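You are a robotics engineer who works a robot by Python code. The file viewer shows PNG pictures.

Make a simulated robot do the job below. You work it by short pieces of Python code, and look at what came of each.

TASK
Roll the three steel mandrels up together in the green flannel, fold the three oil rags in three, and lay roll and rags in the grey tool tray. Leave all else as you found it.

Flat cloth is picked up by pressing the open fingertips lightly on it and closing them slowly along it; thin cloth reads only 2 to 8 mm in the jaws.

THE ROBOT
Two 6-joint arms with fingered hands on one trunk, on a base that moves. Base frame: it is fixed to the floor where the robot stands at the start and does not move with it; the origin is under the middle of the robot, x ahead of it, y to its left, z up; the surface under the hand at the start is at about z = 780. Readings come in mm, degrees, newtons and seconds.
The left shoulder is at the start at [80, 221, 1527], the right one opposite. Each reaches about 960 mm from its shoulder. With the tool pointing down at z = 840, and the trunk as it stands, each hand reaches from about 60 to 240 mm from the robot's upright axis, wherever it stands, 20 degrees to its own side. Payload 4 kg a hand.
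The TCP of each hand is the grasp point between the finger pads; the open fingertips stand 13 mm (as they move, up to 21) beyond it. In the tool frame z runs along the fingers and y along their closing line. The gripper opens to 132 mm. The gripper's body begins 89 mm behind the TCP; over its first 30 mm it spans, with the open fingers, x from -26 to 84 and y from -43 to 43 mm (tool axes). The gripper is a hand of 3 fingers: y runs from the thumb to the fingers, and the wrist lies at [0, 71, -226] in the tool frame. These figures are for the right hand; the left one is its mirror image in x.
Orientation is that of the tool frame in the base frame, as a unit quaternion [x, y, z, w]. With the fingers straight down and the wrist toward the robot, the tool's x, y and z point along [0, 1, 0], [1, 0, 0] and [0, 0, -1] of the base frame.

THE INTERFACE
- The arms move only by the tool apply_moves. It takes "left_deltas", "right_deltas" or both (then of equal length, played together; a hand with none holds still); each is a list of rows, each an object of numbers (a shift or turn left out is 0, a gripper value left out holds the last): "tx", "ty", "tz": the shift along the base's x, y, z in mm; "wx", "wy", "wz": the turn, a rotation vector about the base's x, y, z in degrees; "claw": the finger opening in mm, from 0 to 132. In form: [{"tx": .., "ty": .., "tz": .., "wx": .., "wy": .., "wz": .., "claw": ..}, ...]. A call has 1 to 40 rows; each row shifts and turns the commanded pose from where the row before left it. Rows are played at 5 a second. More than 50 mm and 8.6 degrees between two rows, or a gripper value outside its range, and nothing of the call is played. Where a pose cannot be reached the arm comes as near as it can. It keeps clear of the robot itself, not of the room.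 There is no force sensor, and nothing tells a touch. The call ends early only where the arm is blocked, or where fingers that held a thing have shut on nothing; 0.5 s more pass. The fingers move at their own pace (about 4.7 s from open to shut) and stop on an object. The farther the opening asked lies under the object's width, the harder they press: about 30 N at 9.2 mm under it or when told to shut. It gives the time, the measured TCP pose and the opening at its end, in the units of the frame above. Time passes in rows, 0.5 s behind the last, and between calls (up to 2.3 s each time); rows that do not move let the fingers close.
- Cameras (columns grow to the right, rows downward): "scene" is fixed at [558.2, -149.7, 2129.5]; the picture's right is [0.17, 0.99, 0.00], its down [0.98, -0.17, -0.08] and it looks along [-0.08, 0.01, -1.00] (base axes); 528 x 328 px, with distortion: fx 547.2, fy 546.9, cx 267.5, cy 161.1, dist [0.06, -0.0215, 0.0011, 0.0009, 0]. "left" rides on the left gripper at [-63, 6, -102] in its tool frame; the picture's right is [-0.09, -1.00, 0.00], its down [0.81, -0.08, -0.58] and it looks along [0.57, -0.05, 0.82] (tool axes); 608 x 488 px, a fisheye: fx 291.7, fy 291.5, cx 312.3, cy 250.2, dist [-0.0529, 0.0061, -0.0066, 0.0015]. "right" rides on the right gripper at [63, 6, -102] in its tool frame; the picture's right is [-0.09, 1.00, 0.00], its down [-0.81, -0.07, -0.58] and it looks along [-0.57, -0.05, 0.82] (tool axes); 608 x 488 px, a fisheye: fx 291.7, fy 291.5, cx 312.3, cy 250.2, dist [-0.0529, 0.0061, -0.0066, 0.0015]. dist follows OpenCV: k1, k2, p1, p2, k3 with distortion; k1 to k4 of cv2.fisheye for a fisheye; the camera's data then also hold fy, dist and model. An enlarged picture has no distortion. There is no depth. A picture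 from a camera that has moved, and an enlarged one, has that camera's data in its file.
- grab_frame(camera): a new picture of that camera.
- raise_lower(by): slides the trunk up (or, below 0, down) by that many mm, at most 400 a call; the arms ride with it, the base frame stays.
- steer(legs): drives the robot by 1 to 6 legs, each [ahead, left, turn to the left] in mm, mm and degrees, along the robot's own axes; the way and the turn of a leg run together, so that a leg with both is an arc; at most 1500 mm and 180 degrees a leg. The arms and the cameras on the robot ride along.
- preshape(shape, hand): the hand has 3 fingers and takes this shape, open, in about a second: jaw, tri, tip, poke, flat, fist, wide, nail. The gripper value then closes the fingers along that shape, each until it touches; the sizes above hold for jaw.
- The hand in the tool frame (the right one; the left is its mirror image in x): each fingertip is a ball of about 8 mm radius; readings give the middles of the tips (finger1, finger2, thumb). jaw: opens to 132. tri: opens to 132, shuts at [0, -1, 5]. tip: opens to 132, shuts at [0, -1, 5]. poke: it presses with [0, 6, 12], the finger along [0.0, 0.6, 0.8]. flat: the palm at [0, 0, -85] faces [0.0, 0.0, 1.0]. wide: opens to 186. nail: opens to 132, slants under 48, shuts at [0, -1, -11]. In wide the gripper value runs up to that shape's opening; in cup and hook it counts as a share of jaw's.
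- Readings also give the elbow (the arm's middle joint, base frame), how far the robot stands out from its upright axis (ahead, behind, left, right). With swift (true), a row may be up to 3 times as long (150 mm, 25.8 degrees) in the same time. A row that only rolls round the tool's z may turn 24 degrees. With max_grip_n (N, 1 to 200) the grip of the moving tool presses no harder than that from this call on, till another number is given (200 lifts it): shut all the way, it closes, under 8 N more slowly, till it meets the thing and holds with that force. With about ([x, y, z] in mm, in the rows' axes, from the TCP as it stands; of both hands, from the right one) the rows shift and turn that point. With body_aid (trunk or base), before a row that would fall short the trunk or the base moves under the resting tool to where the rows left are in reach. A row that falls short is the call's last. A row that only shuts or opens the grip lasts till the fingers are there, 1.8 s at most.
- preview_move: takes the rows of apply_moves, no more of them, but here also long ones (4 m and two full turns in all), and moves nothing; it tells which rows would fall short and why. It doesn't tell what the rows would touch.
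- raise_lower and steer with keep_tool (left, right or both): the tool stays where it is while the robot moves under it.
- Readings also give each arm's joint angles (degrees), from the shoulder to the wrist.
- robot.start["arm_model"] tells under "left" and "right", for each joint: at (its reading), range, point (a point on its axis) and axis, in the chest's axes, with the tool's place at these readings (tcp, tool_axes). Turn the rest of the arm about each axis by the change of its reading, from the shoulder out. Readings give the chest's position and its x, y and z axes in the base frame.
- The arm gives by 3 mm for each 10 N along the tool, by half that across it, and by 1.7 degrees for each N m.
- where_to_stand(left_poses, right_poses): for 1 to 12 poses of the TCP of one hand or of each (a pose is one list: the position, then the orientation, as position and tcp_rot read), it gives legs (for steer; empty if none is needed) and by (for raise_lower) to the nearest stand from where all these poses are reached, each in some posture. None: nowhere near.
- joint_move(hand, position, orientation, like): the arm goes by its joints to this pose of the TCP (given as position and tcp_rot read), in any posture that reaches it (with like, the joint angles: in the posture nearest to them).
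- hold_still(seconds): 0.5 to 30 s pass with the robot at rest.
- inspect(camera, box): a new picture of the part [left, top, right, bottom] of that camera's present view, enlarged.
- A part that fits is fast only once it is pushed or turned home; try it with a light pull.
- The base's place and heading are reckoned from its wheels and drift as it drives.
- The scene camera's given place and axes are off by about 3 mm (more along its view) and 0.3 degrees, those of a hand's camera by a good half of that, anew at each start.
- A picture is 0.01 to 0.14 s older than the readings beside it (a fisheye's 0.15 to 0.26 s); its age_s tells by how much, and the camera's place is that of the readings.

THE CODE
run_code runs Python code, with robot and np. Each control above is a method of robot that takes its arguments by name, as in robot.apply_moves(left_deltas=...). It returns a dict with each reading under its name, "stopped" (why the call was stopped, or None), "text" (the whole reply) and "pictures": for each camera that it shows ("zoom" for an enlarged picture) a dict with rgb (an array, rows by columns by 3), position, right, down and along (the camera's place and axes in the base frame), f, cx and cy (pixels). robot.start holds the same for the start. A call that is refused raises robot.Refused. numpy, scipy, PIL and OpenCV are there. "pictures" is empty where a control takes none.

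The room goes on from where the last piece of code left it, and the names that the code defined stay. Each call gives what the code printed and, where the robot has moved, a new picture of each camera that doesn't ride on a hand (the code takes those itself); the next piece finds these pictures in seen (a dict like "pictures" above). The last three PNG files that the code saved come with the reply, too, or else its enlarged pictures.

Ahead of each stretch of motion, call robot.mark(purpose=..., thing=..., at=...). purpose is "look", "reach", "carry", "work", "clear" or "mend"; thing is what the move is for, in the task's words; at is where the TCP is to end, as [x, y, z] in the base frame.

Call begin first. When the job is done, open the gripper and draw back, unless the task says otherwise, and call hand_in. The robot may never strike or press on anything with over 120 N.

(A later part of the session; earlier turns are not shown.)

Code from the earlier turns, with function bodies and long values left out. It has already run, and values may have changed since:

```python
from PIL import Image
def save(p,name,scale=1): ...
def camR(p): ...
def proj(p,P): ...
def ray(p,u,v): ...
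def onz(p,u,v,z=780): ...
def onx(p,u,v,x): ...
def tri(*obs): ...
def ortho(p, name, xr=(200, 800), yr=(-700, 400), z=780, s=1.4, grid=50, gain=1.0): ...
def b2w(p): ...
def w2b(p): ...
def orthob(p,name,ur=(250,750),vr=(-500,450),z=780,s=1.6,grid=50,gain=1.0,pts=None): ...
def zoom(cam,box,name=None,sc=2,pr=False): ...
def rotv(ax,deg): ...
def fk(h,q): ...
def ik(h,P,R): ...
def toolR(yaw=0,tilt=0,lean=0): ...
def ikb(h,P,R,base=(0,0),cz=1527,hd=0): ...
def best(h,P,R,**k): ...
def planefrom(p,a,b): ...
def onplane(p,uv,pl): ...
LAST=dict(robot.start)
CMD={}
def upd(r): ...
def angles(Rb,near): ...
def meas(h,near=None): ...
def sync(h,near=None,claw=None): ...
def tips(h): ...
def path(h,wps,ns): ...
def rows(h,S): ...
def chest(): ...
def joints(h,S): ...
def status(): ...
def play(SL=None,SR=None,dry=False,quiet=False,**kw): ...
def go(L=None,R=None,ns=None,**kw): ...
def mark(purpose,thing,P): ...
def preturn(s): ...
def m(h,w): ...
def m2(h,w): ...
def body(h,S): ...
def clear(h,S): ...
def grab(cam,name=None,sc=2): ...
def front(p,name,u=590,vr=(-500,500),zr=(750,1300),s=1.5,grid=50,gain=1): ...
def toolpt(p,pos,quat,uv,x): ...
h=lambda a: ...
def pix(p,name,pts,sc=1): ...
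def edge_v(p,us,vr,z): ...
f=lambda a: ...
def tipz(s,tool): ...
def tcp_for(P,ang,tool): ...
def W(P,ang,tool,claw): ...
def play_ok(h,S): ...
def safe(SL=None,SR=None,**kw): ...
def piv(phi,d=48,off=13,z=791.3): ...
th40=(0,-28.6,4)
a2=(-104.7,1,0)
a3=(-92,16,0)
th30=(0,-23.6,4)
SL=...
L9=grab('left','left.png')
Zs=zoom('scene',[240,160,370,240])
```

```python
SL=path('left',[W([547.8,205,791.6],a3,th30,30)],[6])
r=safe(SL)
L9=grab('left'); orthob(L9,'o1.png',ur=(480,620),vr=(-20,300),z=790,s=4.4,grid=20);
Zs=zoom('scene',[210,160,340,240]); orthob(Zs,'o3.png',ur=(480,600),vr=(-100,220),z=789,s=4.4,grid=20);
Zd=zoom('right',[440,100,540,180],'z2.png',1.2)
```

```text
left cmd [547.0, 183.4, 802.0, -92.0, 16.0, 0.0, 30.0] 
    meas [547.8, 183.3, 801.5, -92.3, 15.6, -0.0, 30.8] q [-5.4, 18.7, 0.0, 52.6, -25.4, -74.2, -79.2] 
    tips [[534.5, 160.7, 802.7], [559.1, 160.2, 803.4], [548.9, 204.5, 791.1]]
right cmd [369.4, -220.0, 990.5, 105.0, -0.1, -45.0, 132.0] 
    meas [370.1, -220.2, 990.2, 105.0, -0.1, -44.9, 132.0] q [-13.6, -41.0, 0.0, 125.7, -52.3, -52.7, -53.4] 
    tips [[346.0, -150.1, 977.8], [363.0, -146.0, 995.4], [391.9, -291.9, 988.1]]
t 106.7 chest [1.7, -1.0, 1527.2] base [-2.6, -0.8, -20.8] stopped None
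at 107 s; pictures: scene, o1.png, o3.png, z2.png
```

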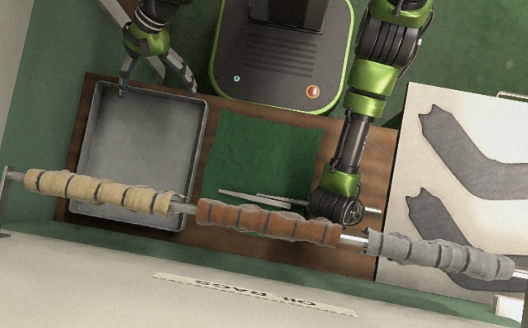

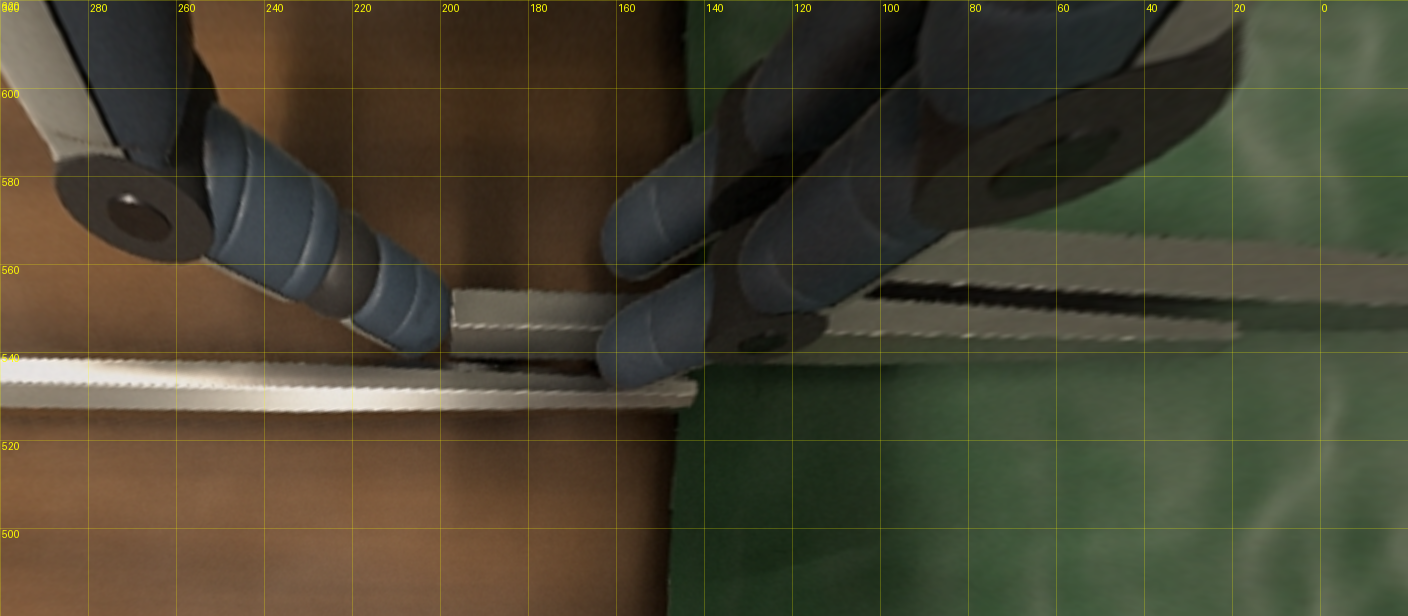

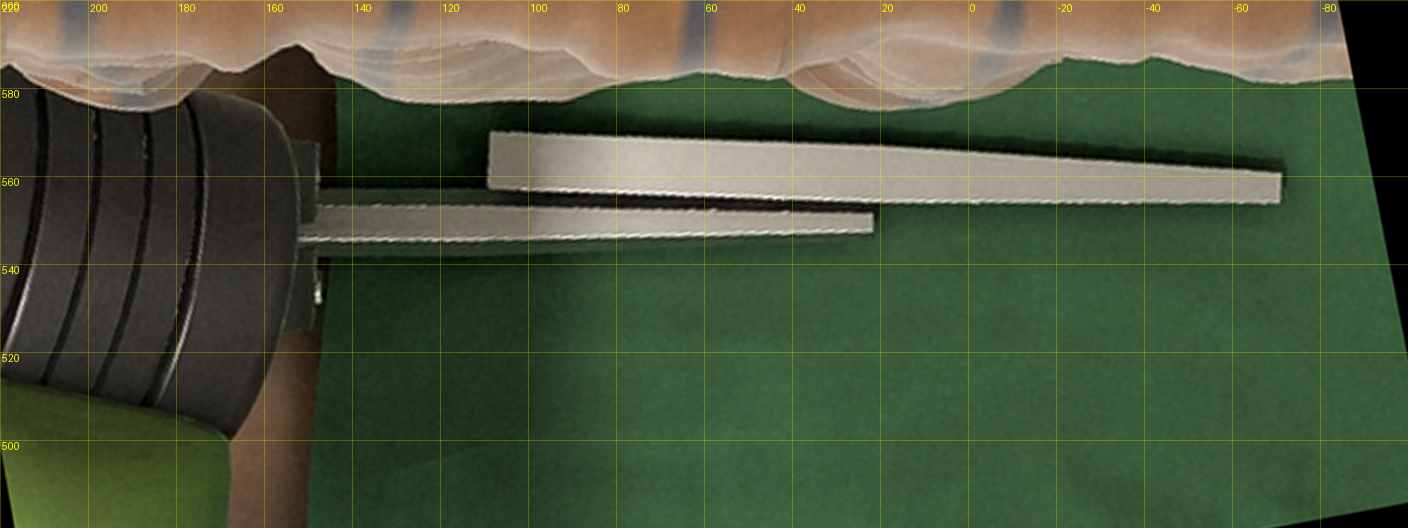

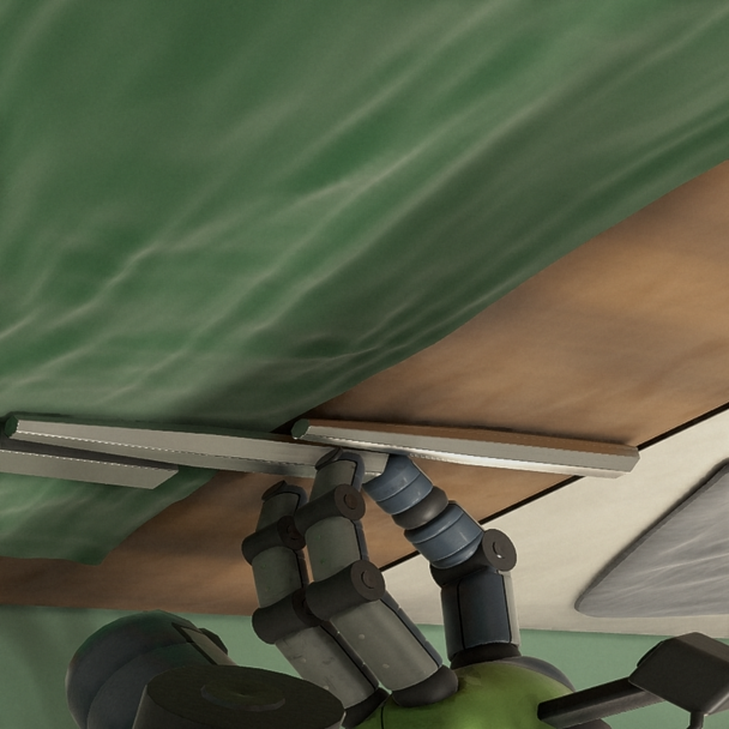

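```python
a4=(-92,19,0)
SL=path('left',[W([546.6,160,793.2],a4,th30,30),W([545.3,113.3,793.6],a4,th30,30)],[4,6]); r=safe(SL)
mark('reach','octagonal steel mandrel',W([534,334,791.5],a4,th30,30))
SL=path('left',[W([545,122,802],a4,th30,30),W([540,220,815],a4,th30,30),W([534,325,809],a4,th30,30),W([533.8,336,800],a4,th30,30),W([533.8,334,792],a4,th30,30)],[2,4,4,2,2]); clear('left',SL); r=safe(SL,quiet=True)
mark('carry','octagonal steel mandrel',W([531,113,793.6],a4,th30,30))
SL=path('left',[W([533.6,285,791.3],a4,th30,30),W([531.3,262,791.3],a4,th30,30),W([530.8,225,791.3],a4,th30,30)],[5,2,4]); r=safe(SL)
L9=grab('left'); orthob(L9,'o1.png',ur=(480,620),vr=(-20,300),z=790,s=4.4,grid=20);
Zs=zoom('scene',[210,160,340,240]); orthob(Zs,'o3.png',ur=(480,600),vr=(-100,220),z=789,s=4.4,grid=20);
```

```text
left cmd [544.6, 92.3, 805.1, -92.0, 19.0, 0.0, 30.0] 
    meas [545.1, 92.3, 804.9, -92.3, 18.6, 0.1, 30.5] q [-14.8, 20.8, 0.0, 50.0, -21.5, -76.5, -71.3] 
    tips [[531.9, 69.8, 807.3], [556.5, 69.4, 808.1], [546.2, 112.9, 793.4]]
right cmd [369.4, -220.0, 990.5, 105.0, -0.1, -45.0, 132.0] 
    meas [370.1, -220.4, 990.2, 104.9, 0.0, -44.9, 132.0] q [-13.6, -41.0, 0.0, 125.7, -52.3, -52.7, -53.4] 
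    tips [[346.2, -150.2, 978.0], [363.2, -146.2, 995.6], [391.9, -292.1, 987.9]]
t 109.0 chest [1.7, -1.3, 1527.2] base [-2.6, -0.8, -20.8] stopped None
left elbow min [ 213.  179. 1175.] max [ 242.  252. 1190.] | wrist min [ 533.  102. 1040.] max [ 545.  322. 1063.]
left cmd [530.1, 204.0, 802.8, -92.0, 19.0, 0.0, 30.0] 
    meas [531.2, 203.7, 802.3, -92.3, 18.7, -0.0, 30.5] q [-1.4, 15.0, 0.0, 58.1, -22.2, -73.9, -84.5] 
    tips [[518.0, 181.2, 804.7], [542.6, 180.8, 805.5], [532.3, 224.3, 790.8]]
right cmd [369.4, -220.0, 990.5, 105.0, -0.1, -45.0, 132.0] 
    meas [370.2, -220.1, 990.2, 105.0, -0.1, -44.9, 132.0] q [-13.6, -40.9, 0.0, 125.7, -52.2, -52.7, -53.5] 
    tips [[346.2, -149.9, 977.8], [363.1, -145.8, 995.4], [392.1, -291.7, 988.1]]
t 114.8 chest [1.6, -0.8, 1527.2] base [-2.6, -0.8, -20.8] stopped None
at 115 s; pictures: scene, o1.png, o3.png
```

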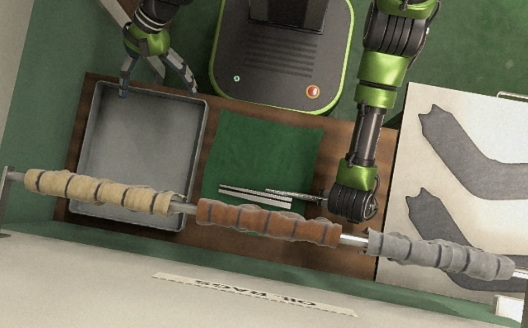

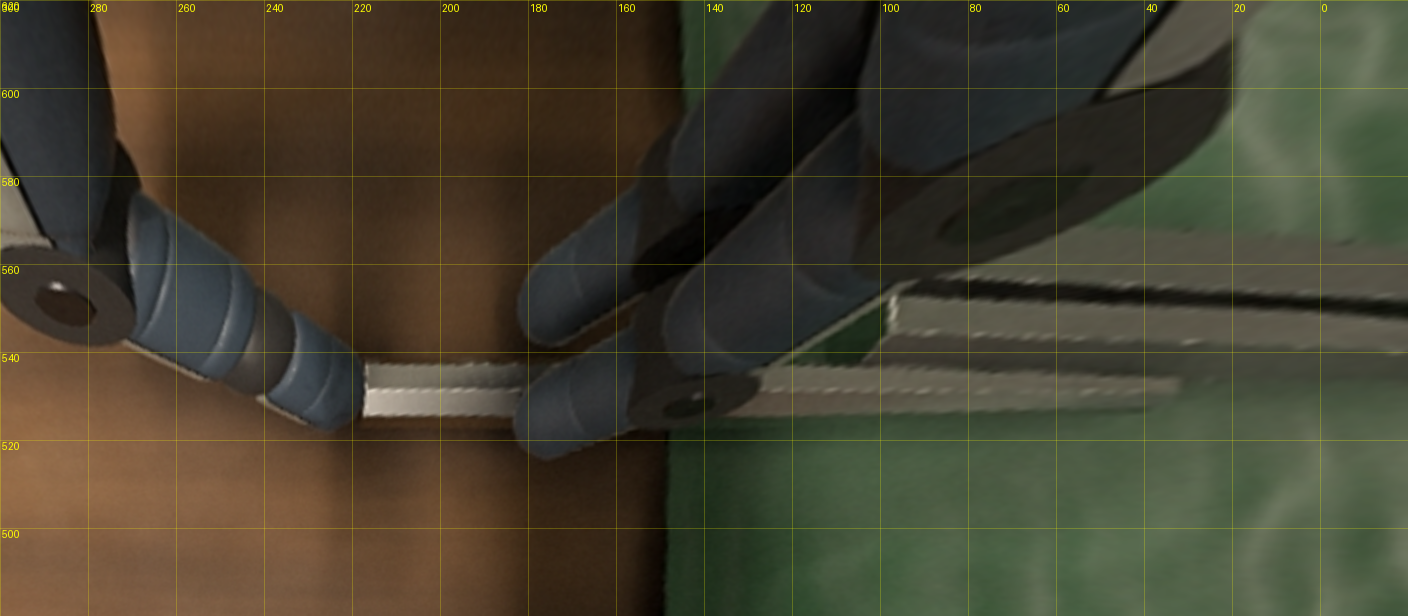

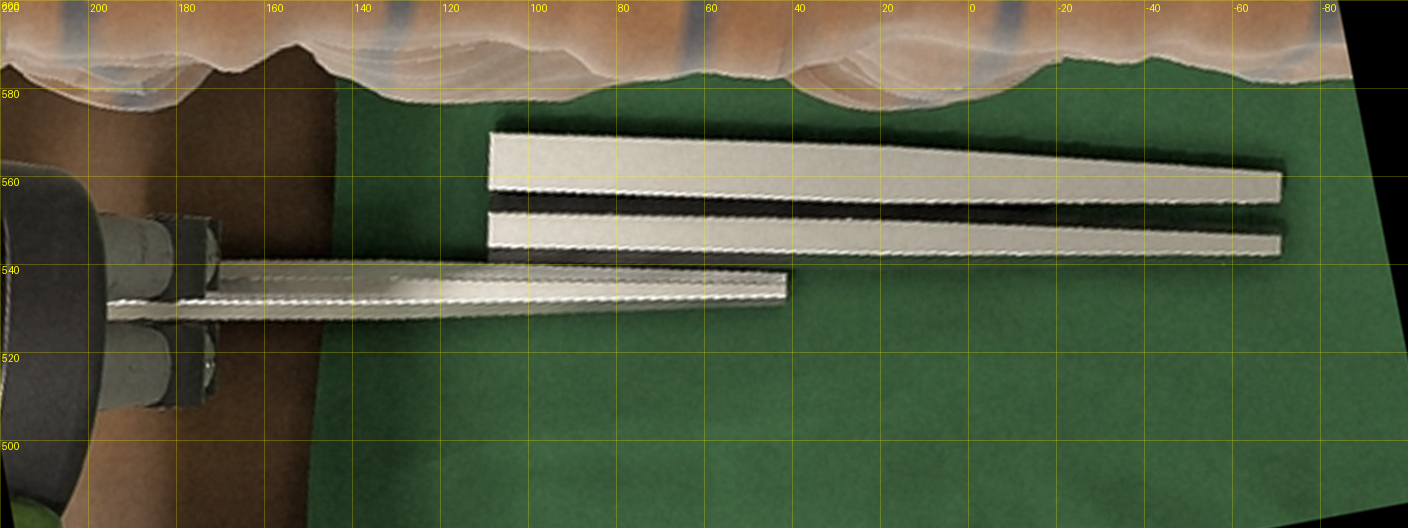

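```python
SL=path('left',[W([530.2,160,793.2],a4,th30,30),W([529.8,113.3,793.6],a4,th30,30)],[6,6]); r=safe(SL,quiet=True)
mark('clear','octagonal steel mandrel',W([520,140,825],a4,th30,34))
SL=path('left',[W([529,122,801],a4,th30,30),W([522,145,825],(-100,14,0),th30,36)],[2,3]); r=safe(SL)
L9=grab('left','left.png')
Zs=zoom('scene',[195,105,340,240]); orthob(Zs,'o3.png',ur=(330,680),vr=(-150,220),z=785,s=3,grid=20,gain=1.2);
```

```text
left cmd [518.2, 123.4, 834.6, -100.0, 14.0, 0.0, 36.0] 
    meas [518.3, 122.8, 834.7, -100.3, 13.9, -0.1, 35.9] q [-14.3, 12.7, 0.0, 67.0, -26.2, -82.6, -81.9] 
    tips [[502.1, 99.0, 835.5], [525.7, 94.9, 835.2], [522.7, 148.0, 823.6]]
right cmd [369.4, -220.0, 990.5, 105.0, -0.1, -45.0, 132.0] 
    meas [370.0, -220.3, 990.2, 104.9, 0.0, -44.9, 132.0] q [-13.6, -40.9, 0.0, 125.7, -52.2, -52.7, -53.5] 
    tips [[346.0, -150.1, 978.0], [363.0, -146.1, 995.6], [391.8, -292.1, 987.9]]
t 119.2 chest [1.2, -1.1, 1527.2] base [-2.6, -0.8, -20.8] stopped None
at 119 s; pictures: scene, left.png, o3.png
```

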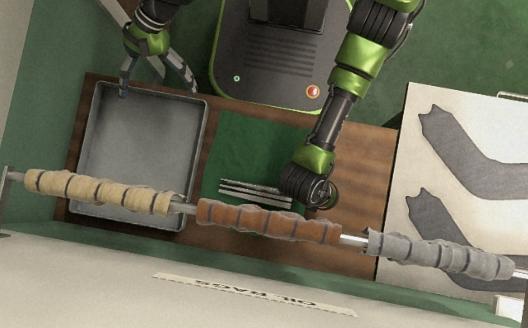

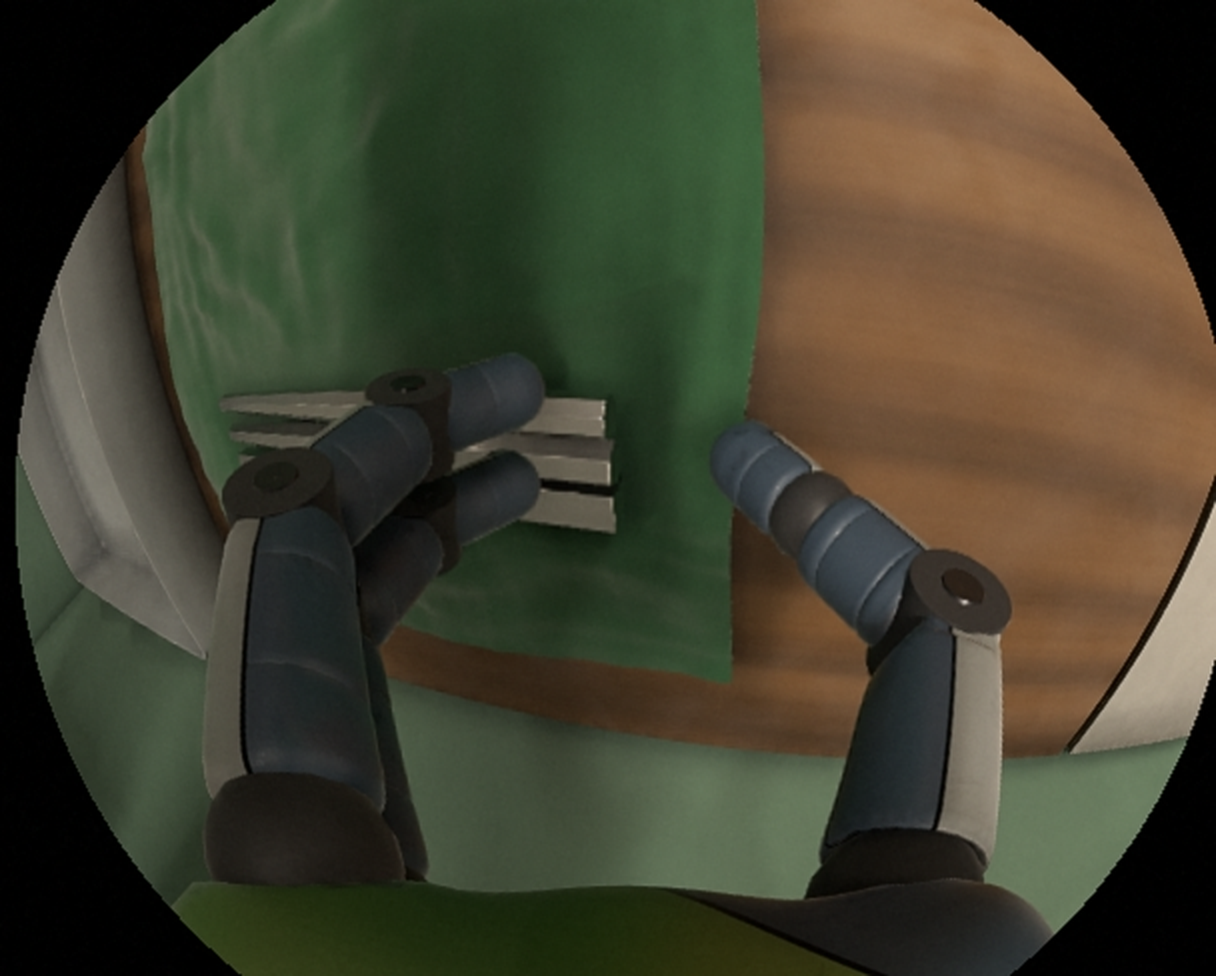

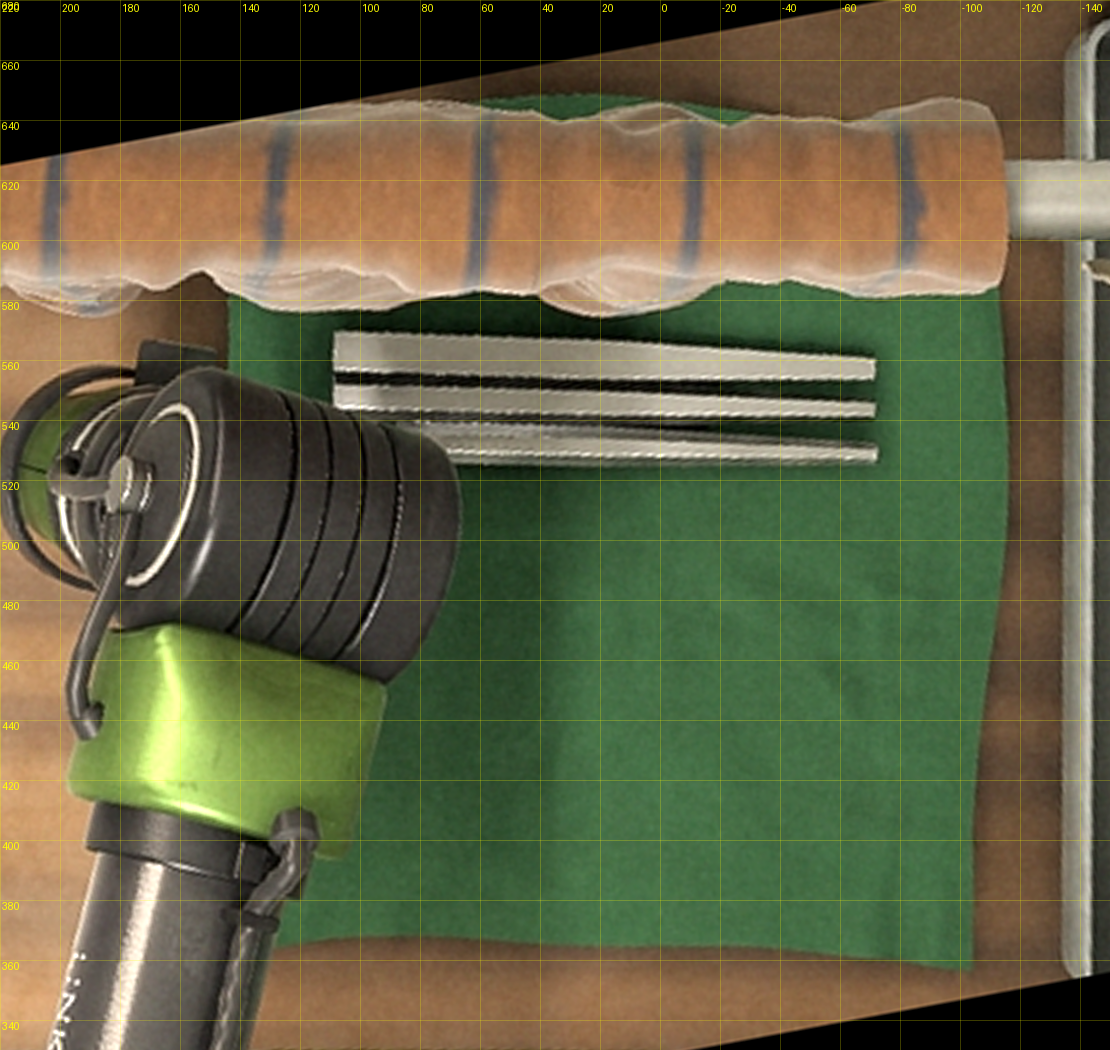

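```python
mark('reach','green flannel',[608,80,793])
SL=path('left',[[540,112,842,-125,6,0,40],[572,92,836,-160,0,0,40],[604,80,815,-182,0,0,40]],[7,7,7])
SR=path('right',[[440,-165,945,125,0,-28,95],[540,-85,870,158,0,-8,50],[600,-50,815,178,0,0,40]],[7,7,7]); SR[:,6]=40
clear('left',SL); clear('right',SR); play(SL,SR,dry=True); r=safe(SL,SR)
L9=grab('left','left.png'); R9=grab('right','right.png')
a=orthob(L9,None,ur=(500,680),vr=(-130,170),z=784,s=4,grid=0); orthob(L9,'o1.png',ur=(500,680),vr=(-130,170),z=784,s=4,grid=20);  orthob(R9,'o2.png',ur=(500,680),vr=(-130,170),z=784,s=4,grid=20);
def stack(names,out,axis=0):
    ims=[np.array(Image.open(n).convert('RGB')) for n in names]; Image.fromarray(np.concatenate(ims,axis)).save(out)
stack(['o1.png','o2.png'],'o3.png'); save(L9,'left.png',1.5); save(R9,'right.png',1.5); stack(['o1.png','o2.png'],'o3.png')
```

```text
left elbow min [ 196.  173. 1171.] max [ 236.  190. 1188.] | wrist min [ 504.   64. 1041.] max [ 533.  108. 1074.]
right elbow min [-128. -270. 1150.] max [ 242. -159. 1216.] | wrist min [ 201. -193. 1041.] max [ 530.  -48. 1151.]
left rows 21 max step 7.6 mm 5.6 deg min margin 18 max dq 5 end q [-17.0, 20.0, 51.0, -17.0, -33.0, -154.0]
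right rows 21 max step 23.6 mm 6.2 deg min margin 22 max dq 7 end q [-21.0, 22.0, 48.0, -26.0, -35.0, -140.0]
every row is in reach
left fingertips at the last pose, as now bent (base frame): [[575.0, -115.0, 810.0], [566.0, -137.0, 810.0], [619.0, -146.0, 811.0]]
right fingertips at the last pose, as now bent (base frame): [[472.0, -239.0, 810.0], [481.0, -217.0, 810.0], [614.0, -284.0, 811.0]]
left cmd [604.0, 80.0, 815.0, -182.0, 0.0, 0.0, 40.0] 
    meas [604.9, 80.2, 814.2, -182.0, -0.1, -0.3, 40.0] q [-17.1, 19.2, 0.0, 52.3, -18.3, -33.7, -153.1] 
    tips [[578.1, 92.8, 808.9], [576.5, 69.1, 808.8], [634.2, 79.1, 810.1]]
right cmd [600.0, -50.0, 815.0, 178.0, 0.0, 0.0, 40.0] 
    meas [599.8, -50.4, 814.7, 177.8, 0.1, -0.1, 40.5] q [-21.2, 20.8, 0.0, 50.0, -25.7, -35.9, -140.4] 
    tips [[571.8, -61.1, 809.3], [572.4, -37.8, 809.9], [628.7, -51.6, 810.2]]
t 124.4 chest [4.0, -1.4, 1527.2] base [-2.6, -0.8, -20.8] stopped None
at 124 s; pictures: scene, left.png, right.png, o3.png
```

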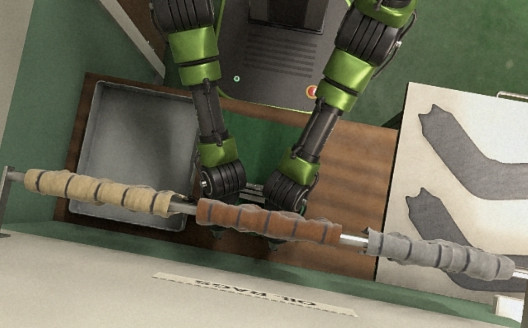

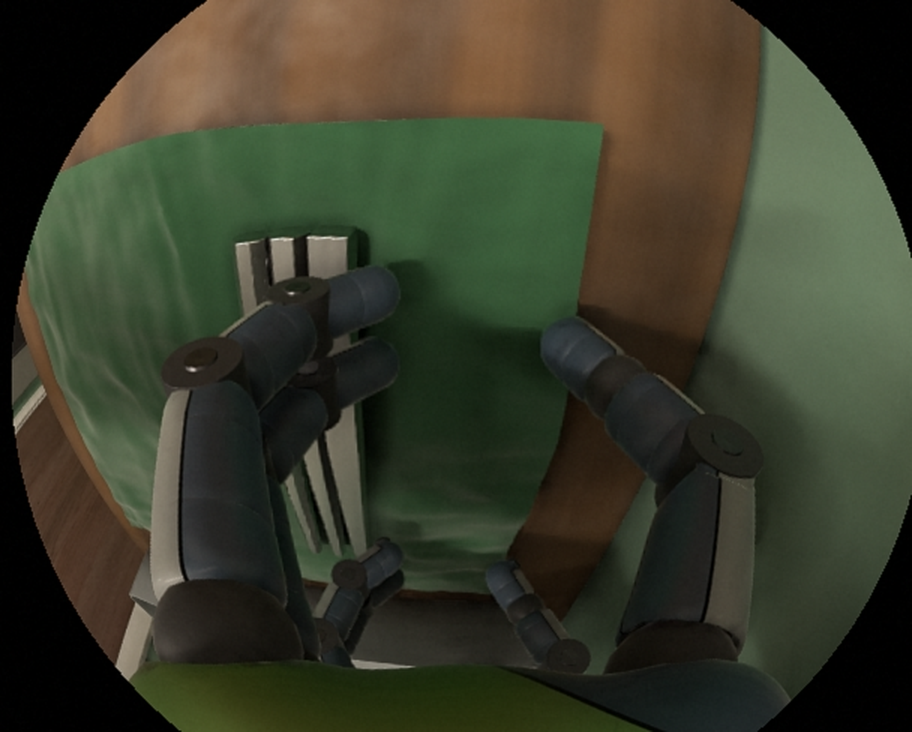

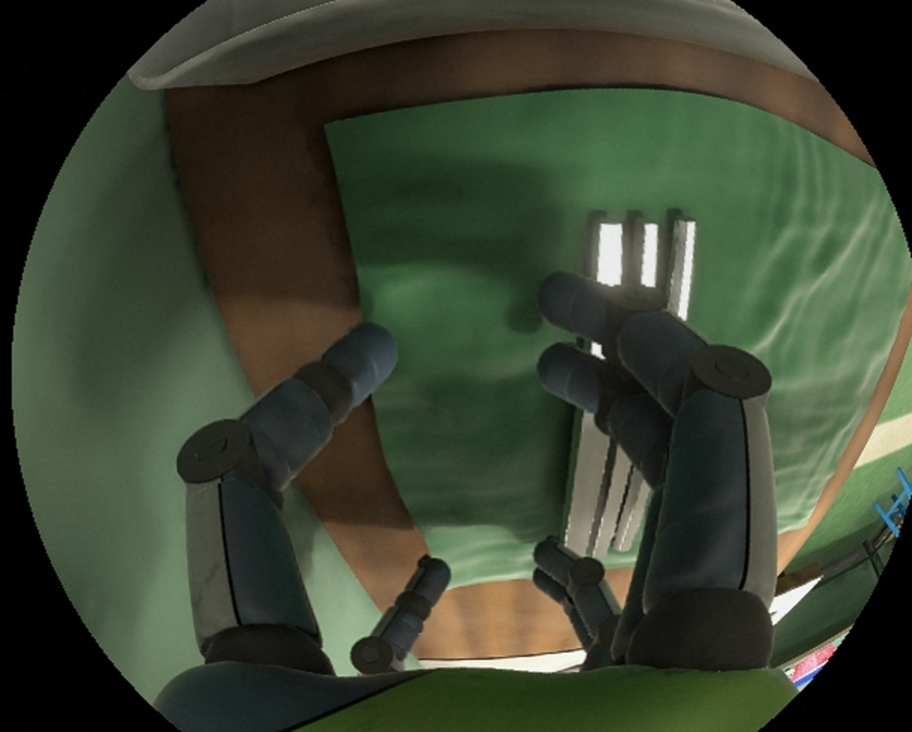

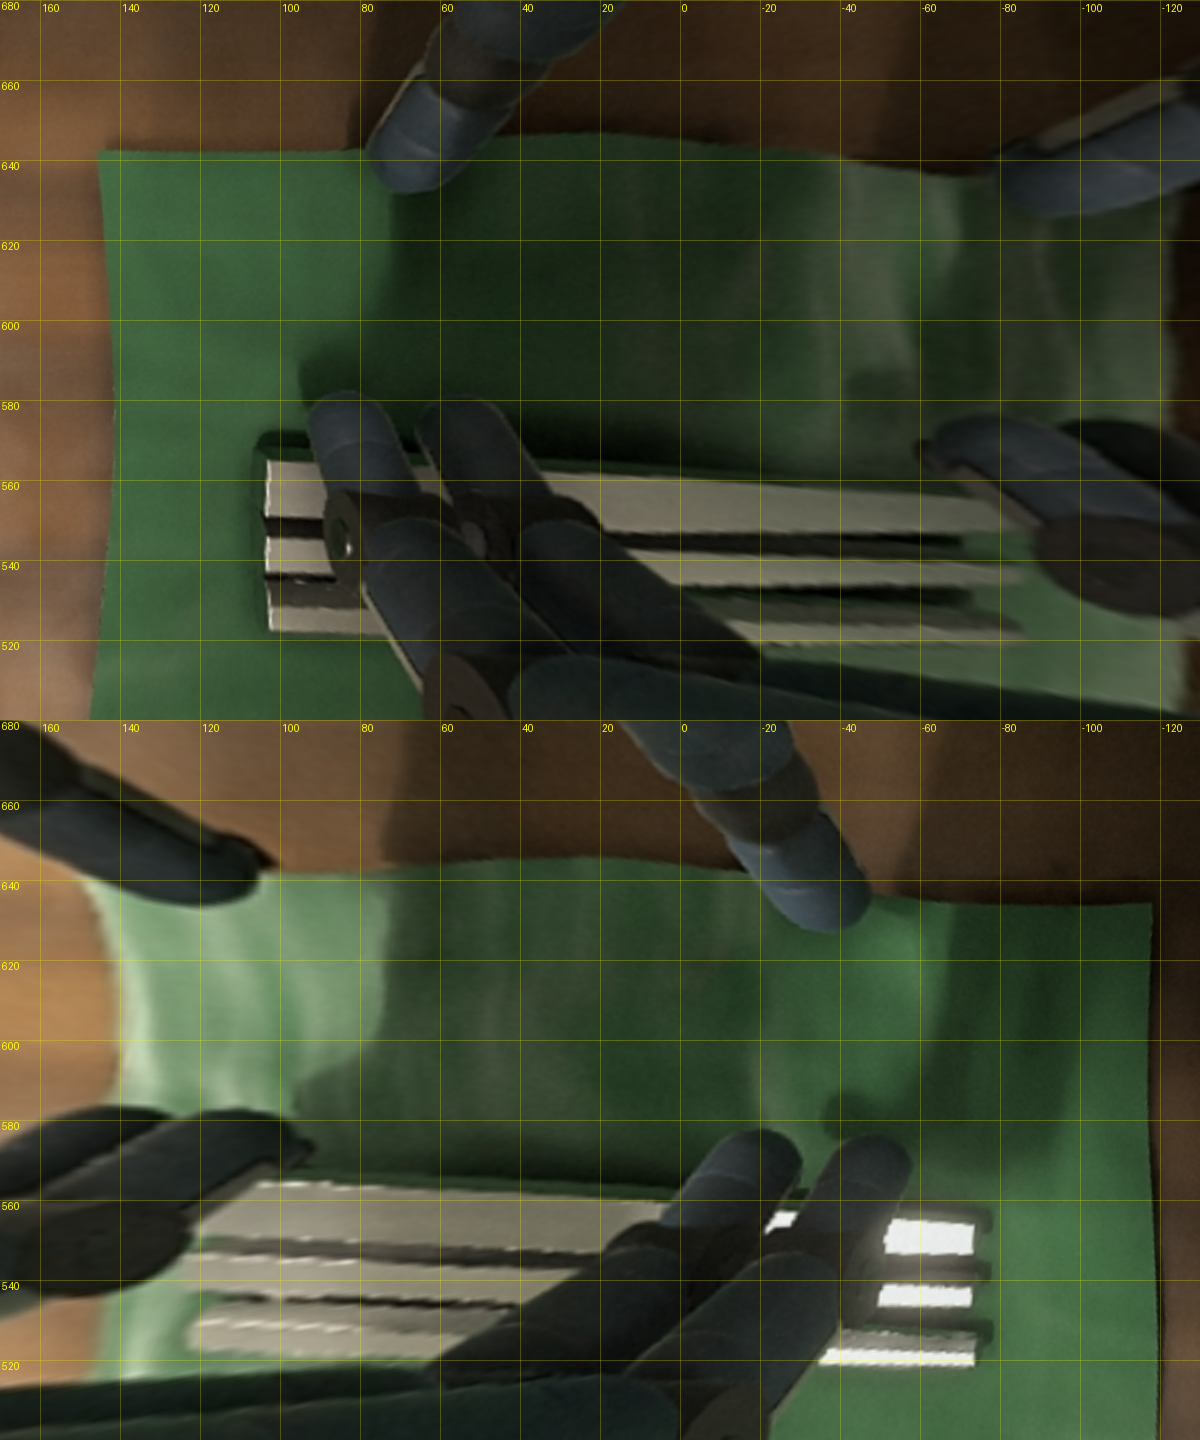

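```python
r=safe(path('left',[[610.5,80,793.2,-182,0,0,35]],[5]),path('right',[[605.3,-50,793.2,178,0,0,35]],[5]))
mark('work','green flannel',[596,80,793])
def pinch_rows(h,ops,shift):
    s=CMD[h].copy(); o0=s[6]; yv=toolR(*s[3:6])[:,1].copy(); yv[2]=0; yv/=np.linalg.norm(yv); out=[]
    for o in ops:
        t=s.copy(); t[:3]+=yv*shift*(o0-o)/2; t[6]=o; out.append(t)
    return np.array(out)
ops=[31,27,23,19,15,12,0,0,0]
SL=pinch_rows('left',ops,0.8); SR=pinch_rows('right',ops,0.8)
for S in (SL,SR): S[6,:3]=(S[5,:3]+S[7,:3])/2
r=safe(SL,SR,max_grip_n=10)
print(LAST['left_fingertips'],LAST['right_fingertips'])
L9=grab('left','left.png',1.5); R9=grab('right','right.png',1.5)
```

```text
left cmd [610.5, 80.0, 793.2, -182.0, 0.0, 0.0, 35.0] 
    meas [611.1, 79.3, 794.7, -182.0, -0.1, -0.3, 36.7] q [-17.0, 23.5, 0.0, 41.8, -21.7, -27.9, -149.3] 
    tips [[586.1, 91.8, 789.4], [584.2, 67.8, 789.8], [637.6, 78.0, 790.6]]
right cmd [605.3, -50.0, 793.2, 178.0, 0.0, 0.0, 35.0] 
    meas [605.5, -49.9, 794.7, 177.8, -0.1, -0.1, 35.6] q [-21.0, 25.1, 0.0, 39.1, -30.3, -30.0, -135.0] 
    tips [[580.0, -61.0, 789.9], [580.8, -36.7, 789.1], [631.5, -50.7, 790.6]]
t 125.9 chest [2.5, -0.8, 1527.3] base [-2.6, -0.8, -20.8] stopped None
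left cmd [596.5, 80.5, 793.2, -182.0, 0.0, 0.0, 0.0] 
    meas [597.1, 79.9, 793.1, -182.0, -0.1, -0.3, 6.8] q [-17.4, 20.0, 0.0, 47.1, -21.0, -29.6, -149.8] 
    tips [[590.9, 92.9, 790.1], [588.8, 68.5, 789.5], [602.4, 79.7, 791.9]]
right cmd [591.3, -49.5, 793.2, 178.0, 0.0, 0.0, 0.0] 
    meas [591.2, -49.3, 793.3, 177.8, 0.1, -0.1, 5.9] q [-21.7, 21.7, 0.0, 44.6, -29.2, -32.1, -136.0] 
    tips [[584.0, -61.6, 789.8], [584.9, -36.4, 790.5], [597.2, -49.5, 792.4]]
t 128.4 chest [4.0, -1.4, 1527.2] base [-2.6, -0.8, -20.8] stopped None
[[-12.7, 6.6, 3.1], [11.7, 7.9, 3.5], [0.1, -5.3, 1.2]] [[12.5, 6.7, 3.5], [-12.7, 6.8, 2.8], [-0.1, -6.0, 0.9]]
at 128 s; pictures: scene, left.png, right.png
```

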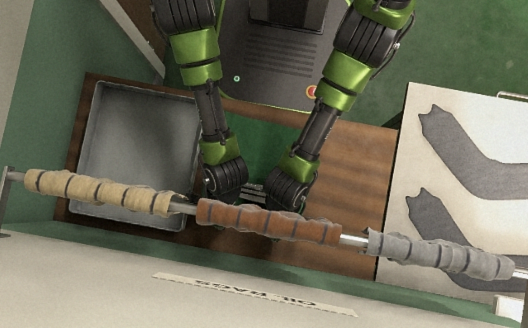

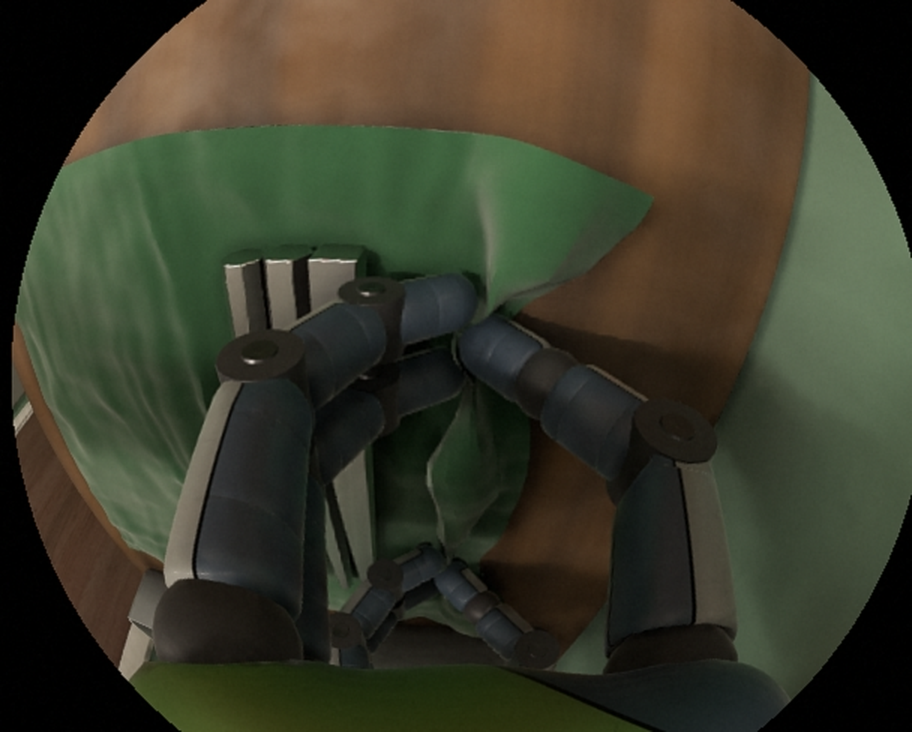

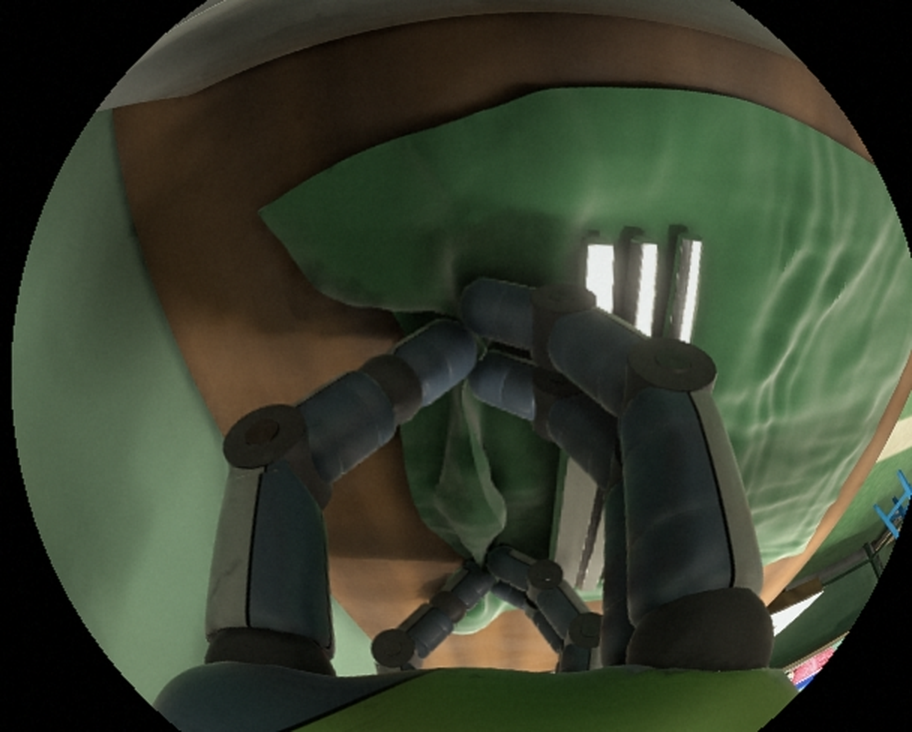

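```python
Za=zoom('left',[230,90,450,380],'z1.png',1.4); Zb=zoom('right',[160,90,400,390],'z2.png',1.4)
import os; print(os.cpu_count())
```

```text
2
at 128 s; pictures: z1.png, z2.png
```

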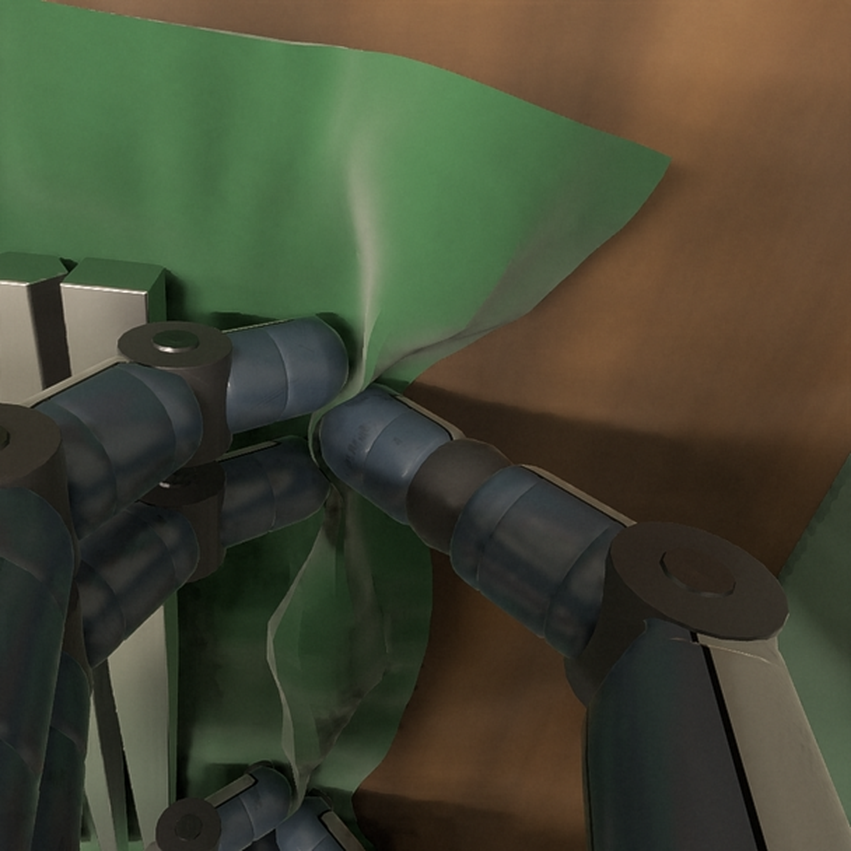

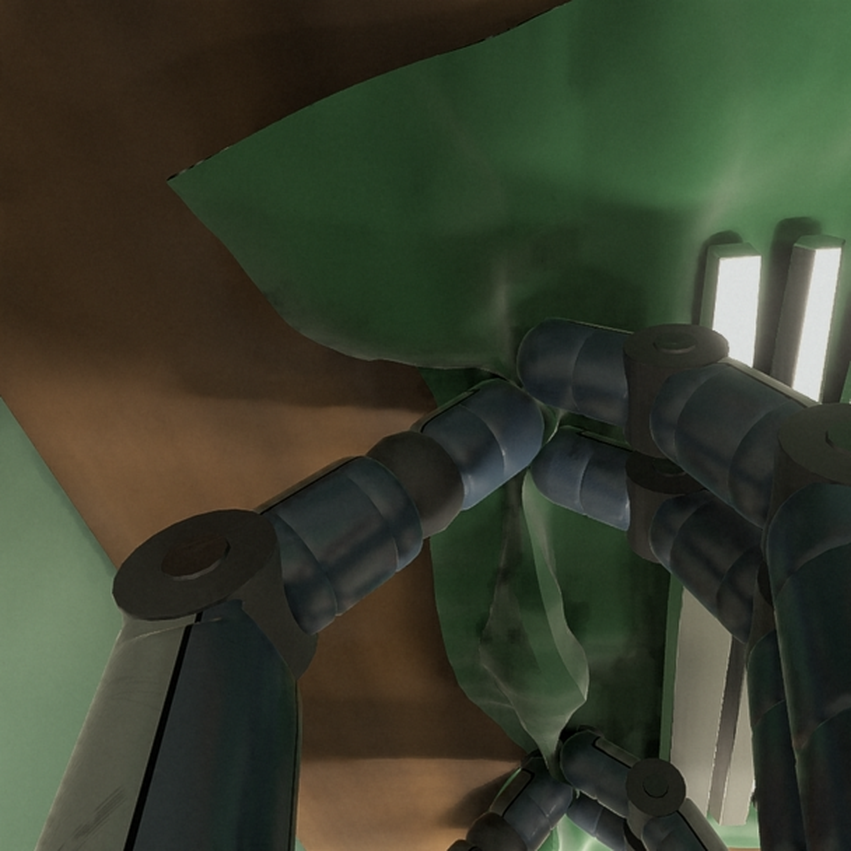

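```python
pp=(0,0.5,3)
def PL(u,z,t,v=80.5,claw=0,tool=pp,lean=0): return W([u,v,z],(-182,t,lean),tool,claw)
def PR(u,z,t,v=-49.5,claw=0,tool=pp,lean=0): return W([u-5,v,z],(178,t,-lean),tool,claw)
mark('work','green flannel',PL(555,812,-18))
wp=[(592,799,-2),(578,811,-8),(555,812,-18)]
r=safe(path('left',[PL(*w) for w in wp],[3,3,4]),path('right',[PR(*w) for w in wp],[3,3,4]))
def views(n='z1.png'):
    global L9,R9
    L9=grab('left'); R9=grab('right')
    Za=zoom('left',[130,60,490,420],'z1.png',1.5); Zb=zoom('right',[120,60,480,420],'z2.png',1.5)
views()
```

```text
left cmd [554.5, 80.5, 815.0, -182.0, -18.0, 0.0, 0.0] 
    meas [555.5, 79.3, 814.4, -182.1, -18.1, -0.1, 3.0] q [-22.1, 2.0, 0.0, 69.2, -50.4, -22.3, -121.0] 
    tips [[551.6, 92.0, 809.1], [549.3, 68.0, 808.8], [561.4, 78.9, 814.3]]
right cmd [549.5, -49.5, 815.0, 178.0, -18.0, 0.0, 0.0] 
    meas [549.4, -49.6, 815.4, 177.9, -18.0, -0.2, 4.6] q [-28.0, 3.9, 0.0, 67.2, -58.2, -29.8, -108.5] 
    tips [[543.8, -61.3, 809.1], [544.2, -37.2, 809.3], [555.4, -49.7, 816.4]]
t 130.9 chest [2.8, -1.0, 1527.2] base [-2.6, -0.8, -20.8] stopped None
at 131 s; pictures: scene, z1.png, z2.png
```

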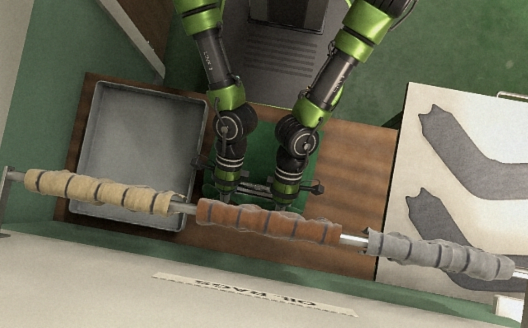

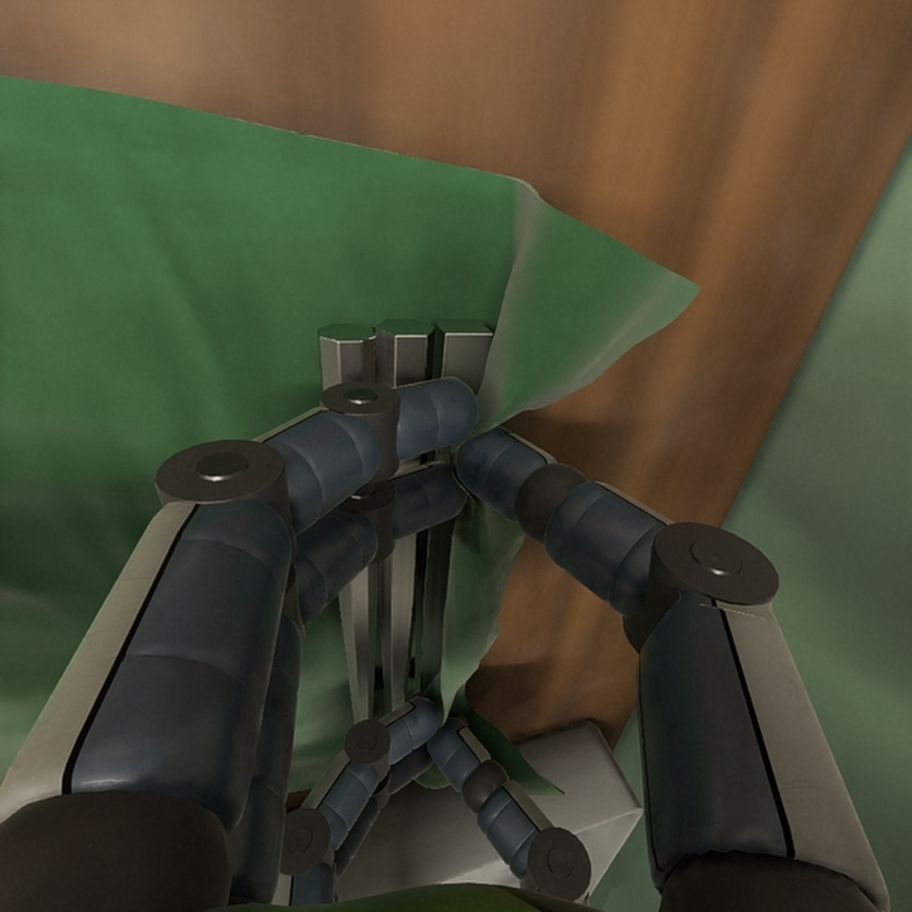

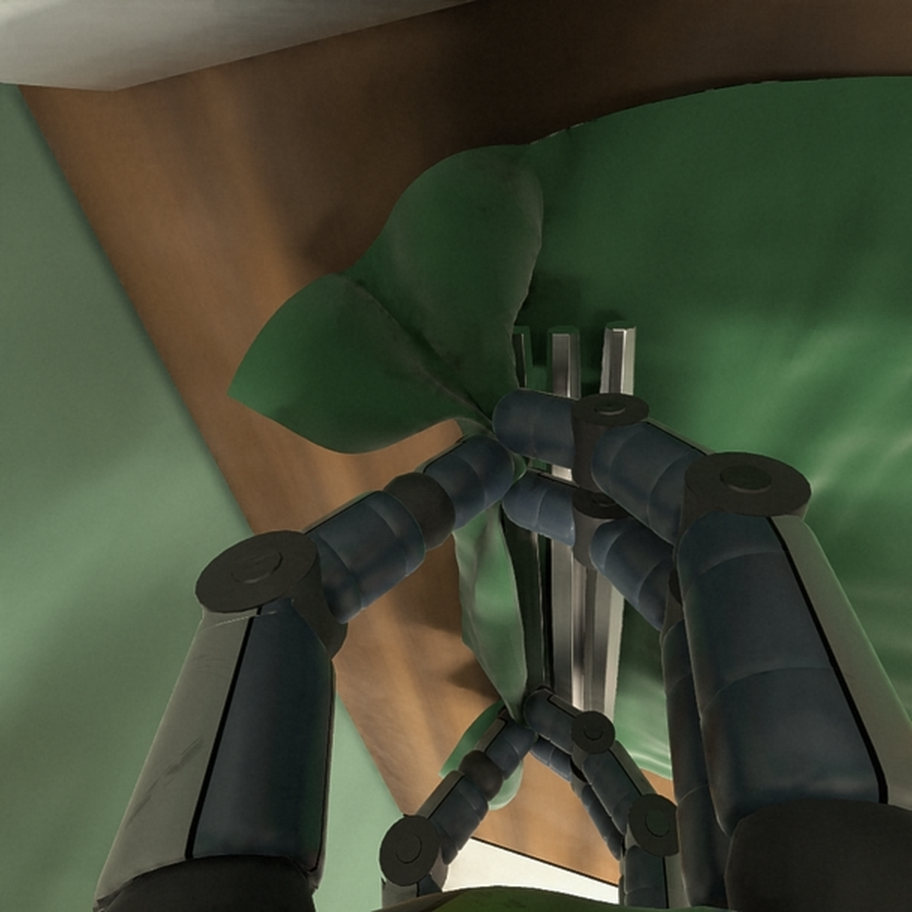

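```python
save(L9,'left.png',2)
def tp(uv,x): 
    o=np.array([-63,6,-102.]); 
    p=dict(position=o,right=[-0.09,-1,0],down=[0.81,-0.08,-0.58],along=[0.57,-0.05,0.82],f=291.7,fy=291.5,cx=312.3,cy=250.2,dist=[-0.0529,0.0061,-0.0066,0.0015],model='fisheye')
    d=ray(p,uv[0]/2-.25,uv[1]/2-.25); return np.round(o+d*(x-o[0])/d[0],1)
for o,pip,dip,tpip,tdip in ((132,(213,496),(258,397),(995,602),(955,522)),(60,(232,490),(352,385),(995,602),(862,505)),(40,(265,480),(397,385),(970,590),(820,505)),(25,(297,473),(431,383),(946,580),(790,505)),(11,(327,468),(468,382),(917,572),(748,500)),(0,(350,465),(497,385),(898,570),(725,497))):
    print(o,'pip',tp(pip,-22),'dip',tp(dip,-21),'tpip',tp(tpip,-11),'tdip',tp(tdip,-7))
```

```text
132 pip [-22.   58.8 -50. ] dip [-21.   70.8 -17.8] tpip [-11.  -58.2 -48.2] tdip [ -7.  -65.6 -20.8]
60 pip [-22.   56.2 -48.2] dip [-21.   52.2 -12.3] tpip [-11.  -58.2 -48.2] tdip [ -7.  -44.2 -17.6]
40 pip [-22.   51.9 -45.3] dip [-21.   43.1 -11.8] tpip [-11.  -54.  -45.3] tdip [ -7.  -34.8 -18.8]
25 pip [-22.   47.4 -43. ] dip [-21.   36.9 -10.5] tpip [-11. -50. -43.] tdip [ -7.  -28.6 -19.6]
11 pip [-22.   43.2 -41.3] dip [-21.   30.2  -9.4] tpip [-11.  -44.8 -41.2] tdip [ -7.  -20.8 -19.1]
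0 pip [-22.   40.  -40.2] dip [-21.   24.8 -10.1] tpip [-11.  -41.2 -40.9] tdip [ -7.  -16.6 -18.7]
at 131 s; pictures: left.png
```

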